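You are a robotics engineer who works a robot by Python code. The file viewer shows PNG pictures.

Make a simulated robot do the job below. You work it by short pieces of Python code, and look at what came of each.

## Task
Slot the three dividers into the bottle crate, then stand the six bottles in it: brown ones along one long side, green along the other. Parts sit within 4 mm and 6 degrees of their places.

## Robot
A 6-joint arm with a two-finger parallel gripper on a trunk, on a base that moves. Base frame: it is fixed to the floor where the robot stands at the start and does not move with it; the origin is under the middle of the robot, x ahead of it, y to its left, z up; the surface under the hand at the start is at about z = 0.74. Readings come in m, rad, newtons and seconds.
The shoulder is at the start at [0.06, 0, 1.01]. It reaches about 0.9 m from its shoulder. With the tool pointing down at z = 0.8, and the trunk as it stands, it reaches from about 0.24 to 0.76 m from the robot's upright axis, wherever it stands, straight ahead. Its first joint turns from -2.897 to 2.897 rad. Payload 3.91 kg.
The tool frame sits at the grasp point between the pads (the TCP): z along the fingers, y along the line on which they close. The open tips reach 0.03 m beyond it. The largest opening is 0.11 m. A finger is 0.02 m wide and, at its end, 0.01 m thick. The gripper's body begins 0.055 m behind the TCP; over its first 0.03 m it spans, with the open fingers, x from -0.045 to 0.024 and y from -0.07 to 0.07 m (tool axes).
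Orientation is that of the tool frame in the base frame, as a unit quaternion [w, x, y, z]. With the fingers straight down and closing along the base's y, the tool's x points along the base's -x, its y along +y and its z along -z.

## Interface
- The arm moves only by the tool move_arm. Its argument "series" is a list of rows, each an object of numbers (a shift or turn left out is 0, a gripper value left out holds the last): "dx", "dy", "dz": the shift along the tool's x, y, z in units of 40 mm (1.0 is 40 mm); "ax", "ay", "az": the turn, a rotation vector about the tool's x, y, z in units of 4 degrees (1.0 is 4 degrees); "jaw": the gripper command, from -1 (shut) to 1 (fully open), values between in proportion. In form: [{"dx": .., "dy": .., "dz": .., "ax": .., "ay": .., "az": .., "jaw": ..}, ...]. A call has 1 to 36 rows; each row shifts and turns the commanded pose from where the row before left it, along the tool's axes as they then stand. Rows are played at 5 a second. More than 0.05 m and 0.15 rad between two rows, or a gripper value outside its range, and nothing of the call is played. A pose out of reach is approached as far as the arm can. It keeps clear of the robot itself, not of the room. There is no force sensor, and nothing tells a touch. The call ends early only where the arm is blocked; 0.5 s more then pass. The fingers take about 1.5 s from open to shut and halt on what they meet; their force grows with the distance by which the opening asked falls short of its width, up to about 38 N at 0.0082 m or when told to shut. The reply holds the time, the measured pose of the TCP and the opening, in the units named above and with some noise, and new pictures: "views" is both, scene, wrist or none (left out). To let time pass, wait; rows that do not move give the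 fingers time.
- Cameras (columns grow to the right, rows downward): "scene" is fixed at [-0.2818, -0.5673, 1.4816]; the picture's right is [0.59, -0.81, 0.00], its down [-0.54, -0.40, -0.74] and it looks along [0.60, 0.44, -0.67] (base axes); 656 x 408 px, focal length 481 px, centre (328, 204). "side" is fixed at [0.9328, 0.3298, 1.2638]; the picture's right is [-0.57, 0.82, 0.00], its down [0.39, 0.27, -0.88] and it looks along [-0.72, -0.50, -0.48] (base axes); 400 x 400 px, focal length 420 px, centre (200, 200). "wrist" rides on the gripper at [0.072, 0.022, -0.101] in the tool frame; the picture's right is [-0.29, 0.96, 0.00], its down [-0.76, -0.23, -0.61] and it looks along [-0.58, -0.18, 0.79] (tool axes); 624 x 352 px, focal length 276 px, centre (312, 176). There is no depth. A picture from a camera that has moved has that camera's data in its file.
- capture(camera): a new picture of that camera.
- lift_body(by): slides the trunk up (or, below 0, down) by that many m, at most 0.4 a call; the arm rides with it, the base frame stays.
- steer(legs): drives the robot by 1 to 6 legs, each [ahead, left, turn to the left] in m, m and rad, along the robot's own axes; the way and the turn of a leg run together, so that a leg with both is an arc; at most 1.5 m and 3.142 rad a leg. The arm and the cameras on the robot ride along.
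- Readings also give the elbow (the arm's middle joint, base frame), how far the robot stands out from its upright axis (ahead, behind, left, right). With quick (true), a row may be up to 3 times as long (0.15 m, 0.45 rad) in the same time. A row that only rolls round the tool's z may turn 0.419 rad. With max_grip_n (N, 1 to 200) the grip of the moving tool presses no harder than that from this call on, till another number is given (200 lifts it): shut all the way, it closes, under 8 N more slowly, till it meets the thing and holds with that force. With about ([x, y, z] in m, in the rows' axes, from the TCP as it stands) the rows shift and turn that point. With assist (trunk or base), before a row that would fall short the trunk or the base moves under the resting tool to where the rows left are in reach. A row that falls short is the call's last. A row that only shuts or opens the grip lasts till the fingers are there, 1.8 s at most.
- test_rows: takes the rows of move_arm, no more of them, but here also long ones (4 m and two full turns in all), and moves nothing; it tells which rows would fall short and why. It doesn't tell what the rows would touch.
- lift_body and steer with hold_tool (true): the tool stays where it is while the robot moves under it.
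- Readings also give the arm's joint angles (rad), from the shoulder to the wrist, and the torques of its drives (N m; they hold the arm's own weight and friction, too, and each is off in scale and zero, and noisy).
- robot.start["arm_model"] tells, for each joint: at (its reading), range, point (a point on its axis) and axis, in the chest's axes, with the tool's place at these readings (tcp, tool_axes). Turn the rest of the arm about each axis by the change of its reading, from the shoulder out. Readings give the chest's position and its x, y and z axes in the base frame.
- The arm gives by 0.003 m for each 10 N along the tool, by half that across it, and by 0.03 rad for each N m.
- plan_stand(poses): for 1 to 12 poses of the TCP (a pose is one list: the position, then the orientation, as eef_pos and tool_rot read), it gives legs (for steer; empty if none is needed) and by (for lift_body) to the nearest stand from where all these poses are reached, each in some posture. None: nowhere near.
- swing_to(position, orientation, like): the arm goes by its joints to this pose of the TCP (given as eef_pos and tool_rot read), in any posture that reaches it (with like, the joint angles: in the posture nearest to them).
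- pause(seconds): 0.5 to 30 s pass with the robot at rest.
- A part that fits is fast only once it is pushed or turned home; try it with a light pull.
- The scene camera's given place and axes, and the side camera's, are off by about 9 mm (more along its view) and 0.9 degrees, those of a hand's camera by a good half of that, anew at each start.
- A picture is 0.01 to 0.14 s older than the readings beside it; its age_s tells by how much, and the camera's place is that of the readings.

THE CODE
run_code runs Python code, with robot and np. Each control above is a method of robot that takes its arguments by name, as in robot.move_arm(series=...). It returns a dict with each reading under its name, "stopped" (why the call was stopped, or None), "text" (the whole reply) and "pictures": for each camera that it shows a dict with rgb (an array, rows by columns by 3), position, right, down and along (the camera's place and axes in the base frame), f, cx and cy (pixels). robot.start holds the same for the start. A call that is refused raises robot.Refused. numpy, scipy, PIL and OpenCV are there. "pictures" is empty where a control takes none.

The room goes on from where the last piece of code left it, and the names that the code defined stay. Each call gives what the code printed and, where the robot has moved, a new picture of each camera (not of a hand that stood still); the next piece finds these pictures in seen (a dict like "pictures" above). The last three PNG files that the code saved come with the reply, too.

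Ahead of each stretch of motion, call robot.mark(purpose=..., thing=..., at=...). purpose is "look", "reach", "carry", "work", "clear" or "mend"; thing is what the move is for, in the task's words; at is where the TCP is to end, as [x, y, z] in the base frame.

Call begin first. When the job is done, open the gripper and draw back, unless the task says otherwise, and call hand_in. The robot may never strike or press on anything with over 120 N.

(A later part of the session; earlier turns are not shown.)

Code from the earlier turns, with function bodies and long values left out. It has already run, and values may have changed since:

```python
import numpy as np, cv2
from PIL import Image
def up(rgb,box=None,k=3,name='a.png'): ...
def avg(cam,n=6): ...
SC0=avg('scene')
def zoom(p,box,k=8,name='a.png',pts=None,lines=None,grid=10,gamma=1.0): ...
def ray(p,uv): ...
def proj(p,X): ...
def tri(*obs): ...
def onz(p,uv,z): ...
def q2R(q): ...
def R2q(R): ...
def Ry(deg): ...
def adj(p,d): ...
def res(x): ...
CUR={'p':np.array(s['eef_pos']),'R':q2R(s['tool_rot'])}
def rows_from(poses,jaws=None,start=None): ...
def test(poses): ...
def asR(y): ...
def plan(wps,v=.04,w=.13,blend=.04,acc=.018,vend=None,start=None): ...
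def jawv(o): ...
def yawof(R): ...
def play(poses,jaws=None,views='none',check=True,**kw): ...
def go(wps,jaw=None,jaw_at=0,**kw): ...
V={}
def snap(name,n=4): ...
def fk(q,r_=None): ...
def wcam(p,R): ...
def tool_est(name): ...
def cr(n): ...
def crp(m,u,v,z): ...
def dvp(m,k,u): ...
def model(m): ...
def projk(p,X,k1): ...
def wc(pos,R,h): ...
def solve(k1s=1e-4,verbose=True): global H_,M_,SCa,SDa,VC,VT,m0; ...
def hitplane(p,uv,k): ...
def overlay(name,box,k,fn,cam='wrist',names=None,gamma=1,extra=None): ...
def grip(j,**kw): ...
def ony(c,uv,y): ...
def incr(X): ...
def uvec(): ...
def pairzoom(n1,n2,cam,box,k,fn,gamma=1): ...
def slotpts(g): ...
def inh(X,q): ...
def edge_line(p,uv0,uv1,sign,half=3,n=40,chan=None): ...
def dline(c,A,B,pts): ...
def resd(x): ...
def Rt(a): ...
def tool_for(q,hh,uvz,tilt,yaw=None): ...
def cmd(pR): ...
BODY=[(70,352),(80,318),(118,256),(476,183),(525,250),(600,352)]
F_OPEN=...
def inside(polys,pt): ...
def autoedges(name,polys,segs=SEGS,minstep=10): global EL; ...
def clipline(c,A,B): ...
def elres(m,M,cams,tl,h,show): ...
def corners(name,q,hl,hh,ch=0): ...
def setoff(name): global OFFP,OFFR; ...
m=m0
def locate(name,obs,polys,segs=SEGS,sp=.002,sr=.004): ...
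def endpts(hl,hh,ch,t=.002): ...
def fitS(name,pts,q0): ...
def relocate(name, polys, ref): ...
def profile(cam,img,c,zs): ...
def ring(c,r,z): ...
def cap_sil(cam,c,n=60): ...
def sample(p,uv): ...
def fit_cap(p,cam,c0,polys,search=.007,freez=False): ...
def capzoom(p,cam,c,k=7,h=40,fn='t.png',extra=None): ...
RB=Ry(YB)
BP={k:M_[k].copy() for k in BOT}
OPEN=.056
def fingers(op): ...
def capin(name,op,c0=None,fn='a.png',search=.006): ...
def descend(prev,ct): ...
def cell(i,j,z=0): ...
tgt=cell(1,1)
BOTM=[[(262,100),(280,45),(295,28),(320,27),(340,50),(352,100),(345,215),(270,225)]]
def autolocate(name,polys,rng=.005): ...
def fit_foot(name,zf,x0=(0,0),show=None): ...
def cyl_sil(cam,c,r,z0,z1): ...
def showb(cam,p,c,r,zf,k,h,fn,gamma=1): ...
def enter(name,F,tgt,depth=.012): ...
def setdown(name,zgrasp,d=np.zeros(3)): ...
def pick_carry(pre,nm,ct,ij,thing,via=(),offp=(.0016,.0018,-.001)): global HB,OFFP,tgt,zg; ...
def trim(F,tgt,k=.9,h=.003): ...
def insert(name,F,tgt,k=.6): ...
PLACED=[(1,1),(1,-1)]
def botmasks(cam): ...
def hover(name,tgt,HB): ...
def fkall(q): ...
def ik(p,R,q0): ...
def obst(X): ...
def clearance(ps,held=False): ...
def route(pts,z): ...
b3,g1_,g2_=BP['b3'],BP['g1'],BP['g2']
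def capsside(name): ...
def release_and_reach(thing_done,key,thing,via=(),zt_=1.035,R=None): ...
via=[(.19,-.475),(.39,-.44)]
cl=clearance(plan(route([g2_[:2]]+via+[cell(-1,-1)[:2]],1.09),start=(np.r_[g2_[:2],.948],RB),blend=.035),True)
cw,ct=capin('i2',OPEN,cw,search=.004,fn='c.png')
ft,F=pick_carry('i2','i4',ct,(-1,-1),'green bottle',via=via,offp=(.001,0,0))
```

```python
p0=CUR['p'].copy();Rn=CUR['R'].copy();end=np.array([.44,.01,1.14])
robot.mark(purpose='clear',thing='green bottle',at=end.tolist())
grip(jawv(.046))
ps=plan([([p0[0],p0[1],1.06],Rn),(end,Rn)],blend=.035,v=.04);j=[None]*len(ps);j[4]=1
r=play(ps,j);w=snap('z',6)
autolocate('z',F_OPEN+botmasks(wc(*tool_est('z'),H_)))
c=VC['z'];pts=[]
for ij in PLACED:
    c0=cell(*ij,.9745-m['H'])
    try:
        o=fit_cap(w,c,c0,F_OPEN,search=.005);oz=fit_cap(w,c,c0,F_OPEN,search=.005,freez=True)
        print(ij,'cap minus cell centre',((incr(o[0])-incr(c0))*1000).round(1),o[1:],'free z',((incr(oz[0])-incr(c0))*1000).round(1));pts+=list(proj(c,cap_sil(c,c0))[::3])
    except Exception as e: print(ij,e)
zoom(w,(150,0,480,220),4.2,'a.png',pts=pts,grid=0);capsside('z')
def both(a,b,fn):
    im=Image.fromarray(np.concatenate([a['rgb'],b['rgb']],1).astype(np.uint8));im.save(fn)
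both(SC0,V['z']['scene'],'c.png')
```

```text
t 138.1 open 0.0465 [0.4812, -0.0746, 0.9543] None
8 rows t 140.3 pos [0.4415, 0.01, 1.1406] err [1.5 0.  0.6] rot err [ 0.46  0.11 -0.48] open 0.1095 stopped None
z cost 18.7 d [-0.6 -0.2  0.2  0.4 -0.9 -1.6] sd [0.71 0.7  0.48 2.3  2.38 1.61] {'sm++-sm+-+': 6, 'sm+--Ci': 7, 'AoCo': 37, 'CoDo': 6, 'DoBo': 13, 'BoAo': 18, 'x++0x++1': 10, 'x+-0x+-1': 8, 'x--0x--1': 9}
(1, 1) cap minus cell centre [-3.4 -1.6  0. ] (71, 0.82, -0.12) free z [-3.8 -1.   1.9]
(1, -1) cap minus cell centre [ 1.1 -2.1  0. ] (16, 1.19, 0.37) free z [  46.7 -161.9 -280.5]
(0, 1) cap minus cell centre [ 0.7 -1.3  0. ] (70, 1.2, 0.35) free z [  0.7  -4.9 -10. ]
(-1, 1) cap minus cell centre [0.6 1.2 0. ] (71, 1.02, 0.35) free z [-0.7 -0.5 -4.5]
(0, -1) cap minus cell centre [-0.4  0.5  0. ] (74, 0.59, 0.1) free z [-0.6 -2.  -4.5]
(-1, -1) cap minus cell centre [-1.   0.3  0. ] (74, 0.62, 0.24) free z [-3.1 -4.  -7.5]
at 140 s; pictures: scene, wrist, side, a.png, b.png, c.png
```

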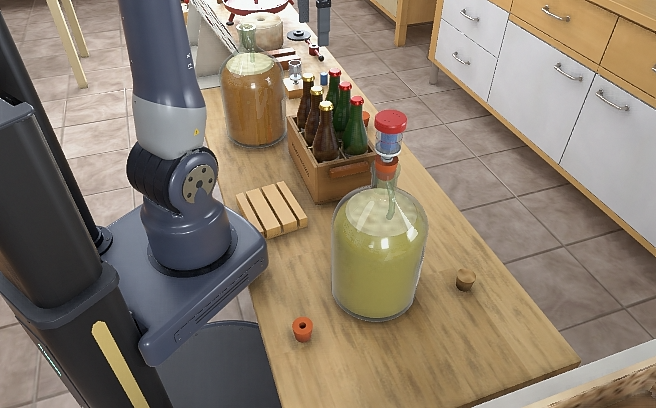

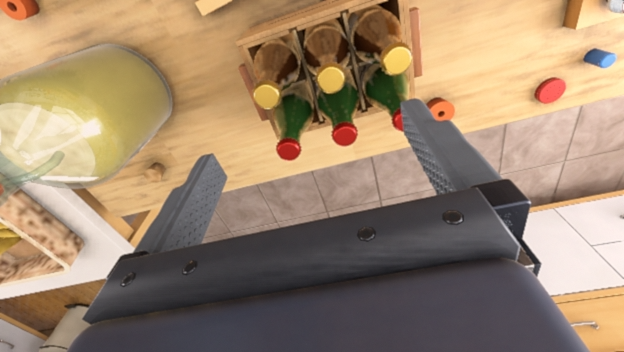

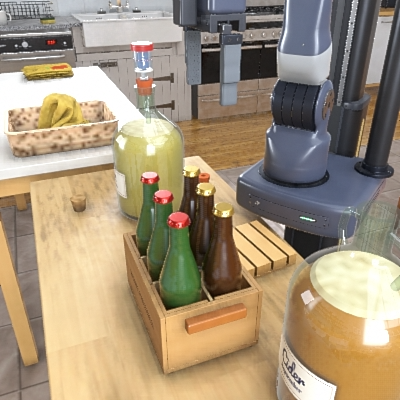

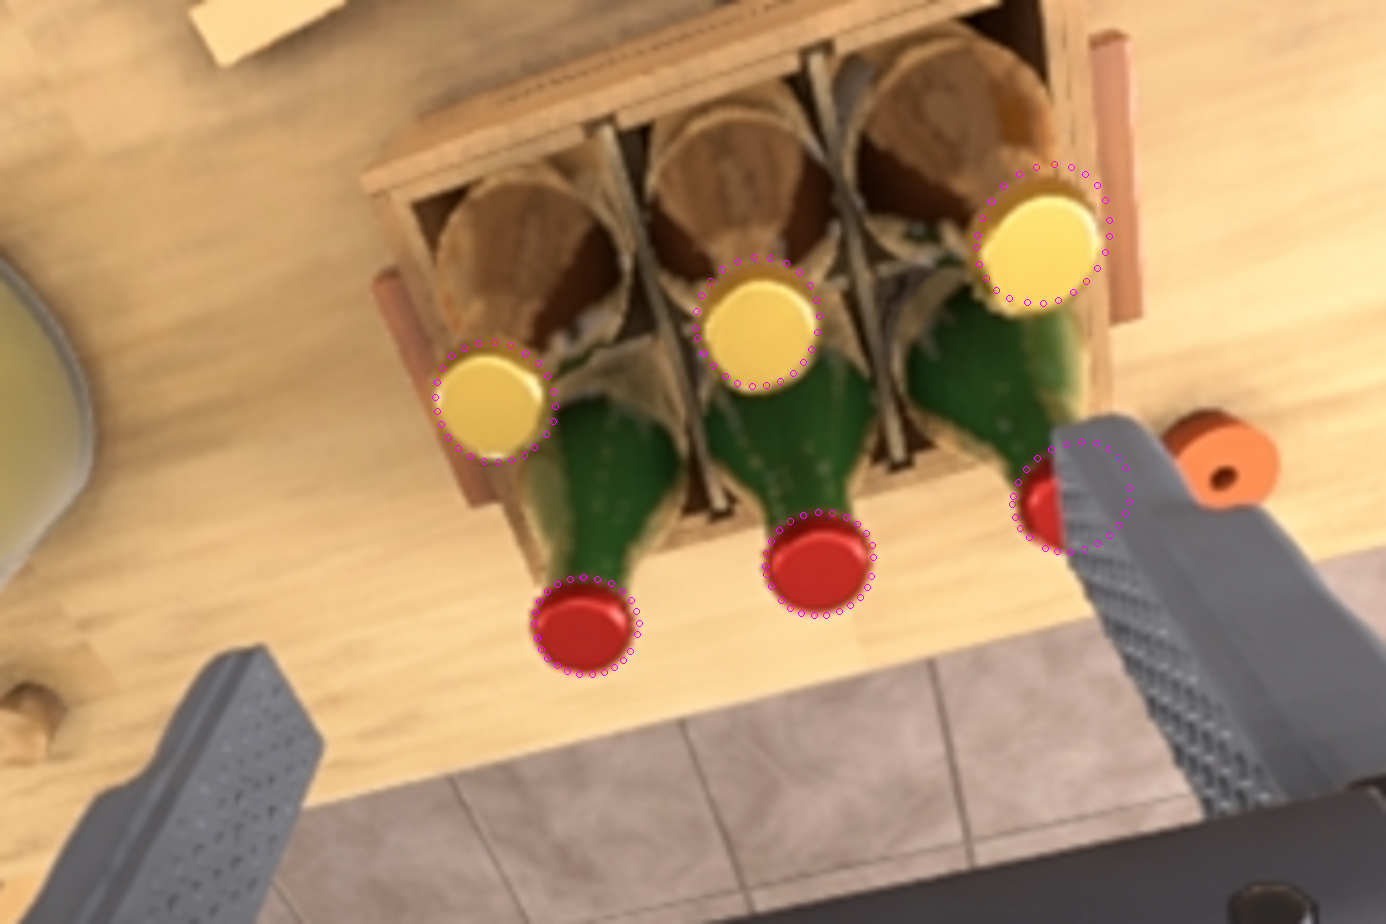

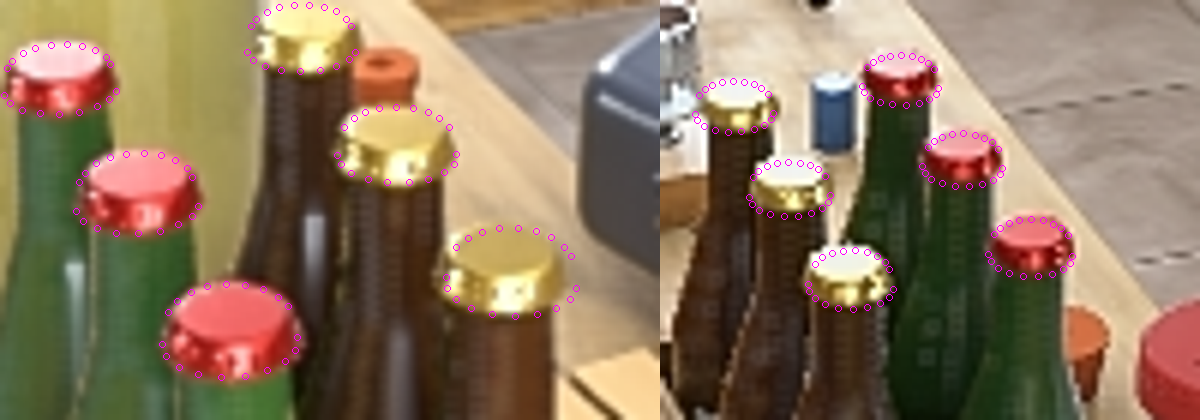

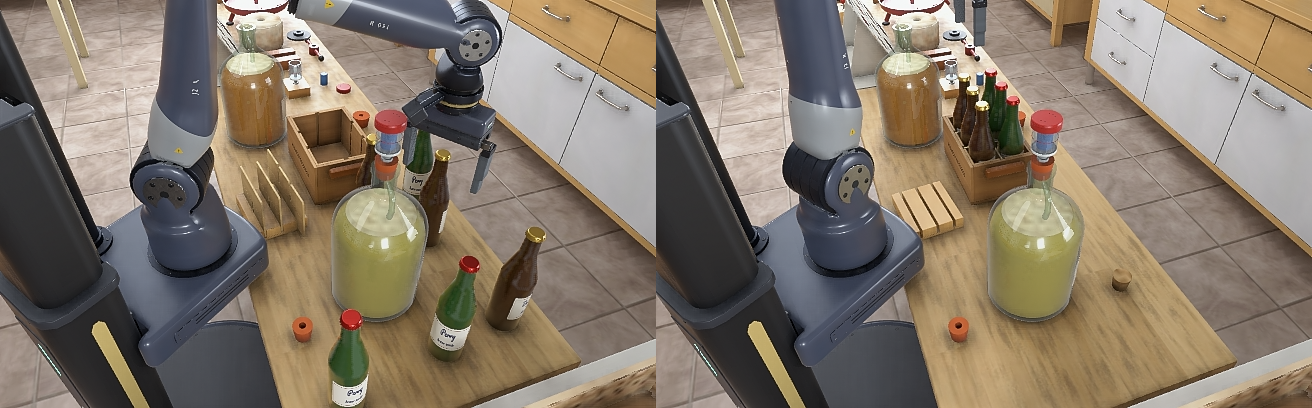

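```python
ALL=list(PLACED);views={'e5':1,'e6':1,'f4':2,'f5':2,'f6':2,'g4':3,'g6':3,'h4':4,'h5':4,'h6':4,'i4':5,'i6':5,'z':6}
for nm,k in views.items():
    if nm in('e6','f6','g6','h6','i6'):
        PLACED[:]=ALL[:k];autolocate(nm,fingers(.029)+BOTM+botmasks(wc(*tool_est(nm),H_)))
PLACED[:]=ALL
for i,ij in enumerate(ALL):
    obs=[];c0=cell(*ij,.9745-m['H'])
    for nm,k in views.items():
        if k<=i: continue
        c=VC[nm];pl=F_OPEN if nm=='z' else fingers(.029);uv=proj(c,cap_sil(c,c0))
        vis=np.mean([3<u<621 and 3<v<349 and not inside(pl+[BODY],(u,v)) for u,v in uv])
        if vis<.8: continue
        o=fit_cap(V[nm]['wrist'],c,c0,pl,search=.005);obs.append((c,proj(c,o[0])));print('  ',ij,nm,((incr(o[0])-incr(c0))*1000).round(1)[:2],o[1:])
    if len(obs)>1:
        X,e=tri(*obs);print(ij,'triangulated',((incr(X)-incr(c0))*1000).round(1))
```

```text
e6 cost 24.0 d [-1.4  1.1  0.9  2.9 -5.   0.3] sd [0.37 0.33 0.34 2.31 2.31 1.12] {'sm+--Ci': 15, 'Ciem-+': 15, 'em--Di': 15, 'Dism---': 15, 'sm--+sm-+-': 6, 'AoCo': 7, 'CoDo': 34, 'DoBo': 22, 'BoAo': 24, 'x-+0x-+1': 31, 'x--0x--1': 30}
f6 cost 28.6 d [-1.3 -0.4 -0.7  9.6 -3.  -0.2] sd [0.42 0.34 0.17 2.65 3.75 0.91] {'Aism+++': 7, 'sm++-sm+-+': 4, 'sm+--Ci': 15, 'Ciem-+': 15, 'em--Di': 5, 'AoCo': 42, 'CoDo': 22, 'BoAo': 6, 'x++0x++1': 7, 'x-+0x-+1': 4, 'x--0x--1': 6}
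g6 cost 11.2 d [-1.3  0.1 -1.6 -0.9 -5.1  0.4] sd [0.3  0.31 0.37 2.23 2.73 1.42] {'sm++-sm+-+': 7, 'Ciem-+': 4, 'sm--+sm-+-': 4, 'AoCo': 26, 'CoDo': 10, 'DoBo': 5, 'x-+0x-+1': 4}
h6 cost 9.5 d [-0.7 -0.2 -0.2  0.9 -0.7 -1.2] sd [0.31 0.3  0.23 2.13 2.26 1.15] {'em--Di': 15, 'Dism---': 7, 'CoDo': 19, 'DoBo': 6, 'x++0x++1': 10, 'x+-0x+-1': 13}
i6 cost 7.3 d [-0.9 -0.1 -0.6  1.7 -0.   0.7] sd [0.32 0.32 0.35 2.32 2.46 1.31] {'CoDo': 8, 'x-+0x-+1': 10, 'x--0x--1': 14}
   (1, 1) f4 [-2.5 -1.2] (70, 0.85, -0.14)
   (1, 1) f5 [-2.4 -1.1] (69, 0.84, -0.23)
   (1, 1) f6 [-3.5 -2.8] (71, 1.22, -0.83)
   (1, 1) g4 [-3.  -2.3] (74, 0.84, -0.29)
   (1, 1) z [-3.4 -1.6] (71, 0.82, -0.12)
(1, 1) triangulated [-3.3 -1.3  1. ]
   (1, -1) f4 [1.3 0.1] (74, 0.61, 0.17)
   (1, -1) f5 [1.3 0.2] (74, 0.5, 0.11)
   (1, -1) g4 [ 0.3 -0.5] (74, 0.63, 0.2)
   (1, -1) g6 [ 1.  -0.5] (68, 0.81, -0.54)
   (1, -1) h4 [ 0.2 -0.5] (74, 0.5, 0.03)
   (1, -1) h5 [ 0.  -0.3] (74, 0.71, 0.09)
   (1, -1) h6 [ 0.4 -0.2] (76, 0.94, -0.32)
   (1, -1) i4 [-0.4 -0.2] (74, 0.84, 0.28)
(1, -1) triangulated [ 0.7 -0.5 -0.5]
   (0, 1) g4 [ 0.1 -1.2] (70, 0.95, -0.56)
   (0, 1) z [ 0.7 -1.3] (70, 1.2, 0.35)
(0, 1) triangulated [ 0.6 -2.2 -2.6]
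   (-1, 1) h4 [0.1 1.4] (70, 0.85, 0.17)
   (-1, 1) h5 [-0.1  1.6] (72, 0.95, 0.32)
   (-1, 1) h6 [-0.1  1.5] (75, 1.14, -0.51)
   (-1, 1) z [0.6 1.2] (71, 1.02, 0.35)
(-1, 1) triangulated [0.7 1.5 1. ]
   (0, -1) i4 [-0.8  0.5] (74, 0.66, 0.15)
   (0, -1) i6 [-0.7  1.3] (63, 1.04, -0.29)
   (0, -1) z [-0.4  0.5] (74, 0.59, 0.1)
(0, -1) triangulated [-0.4  0.1 -1.1]
   (-1, -1) z [-1.   0.3] (74, 0.62, 0.24)
at 140 s; pictures: none, as the robot has not moved
```

Request:
hand_in()

```text
Handed in.
```

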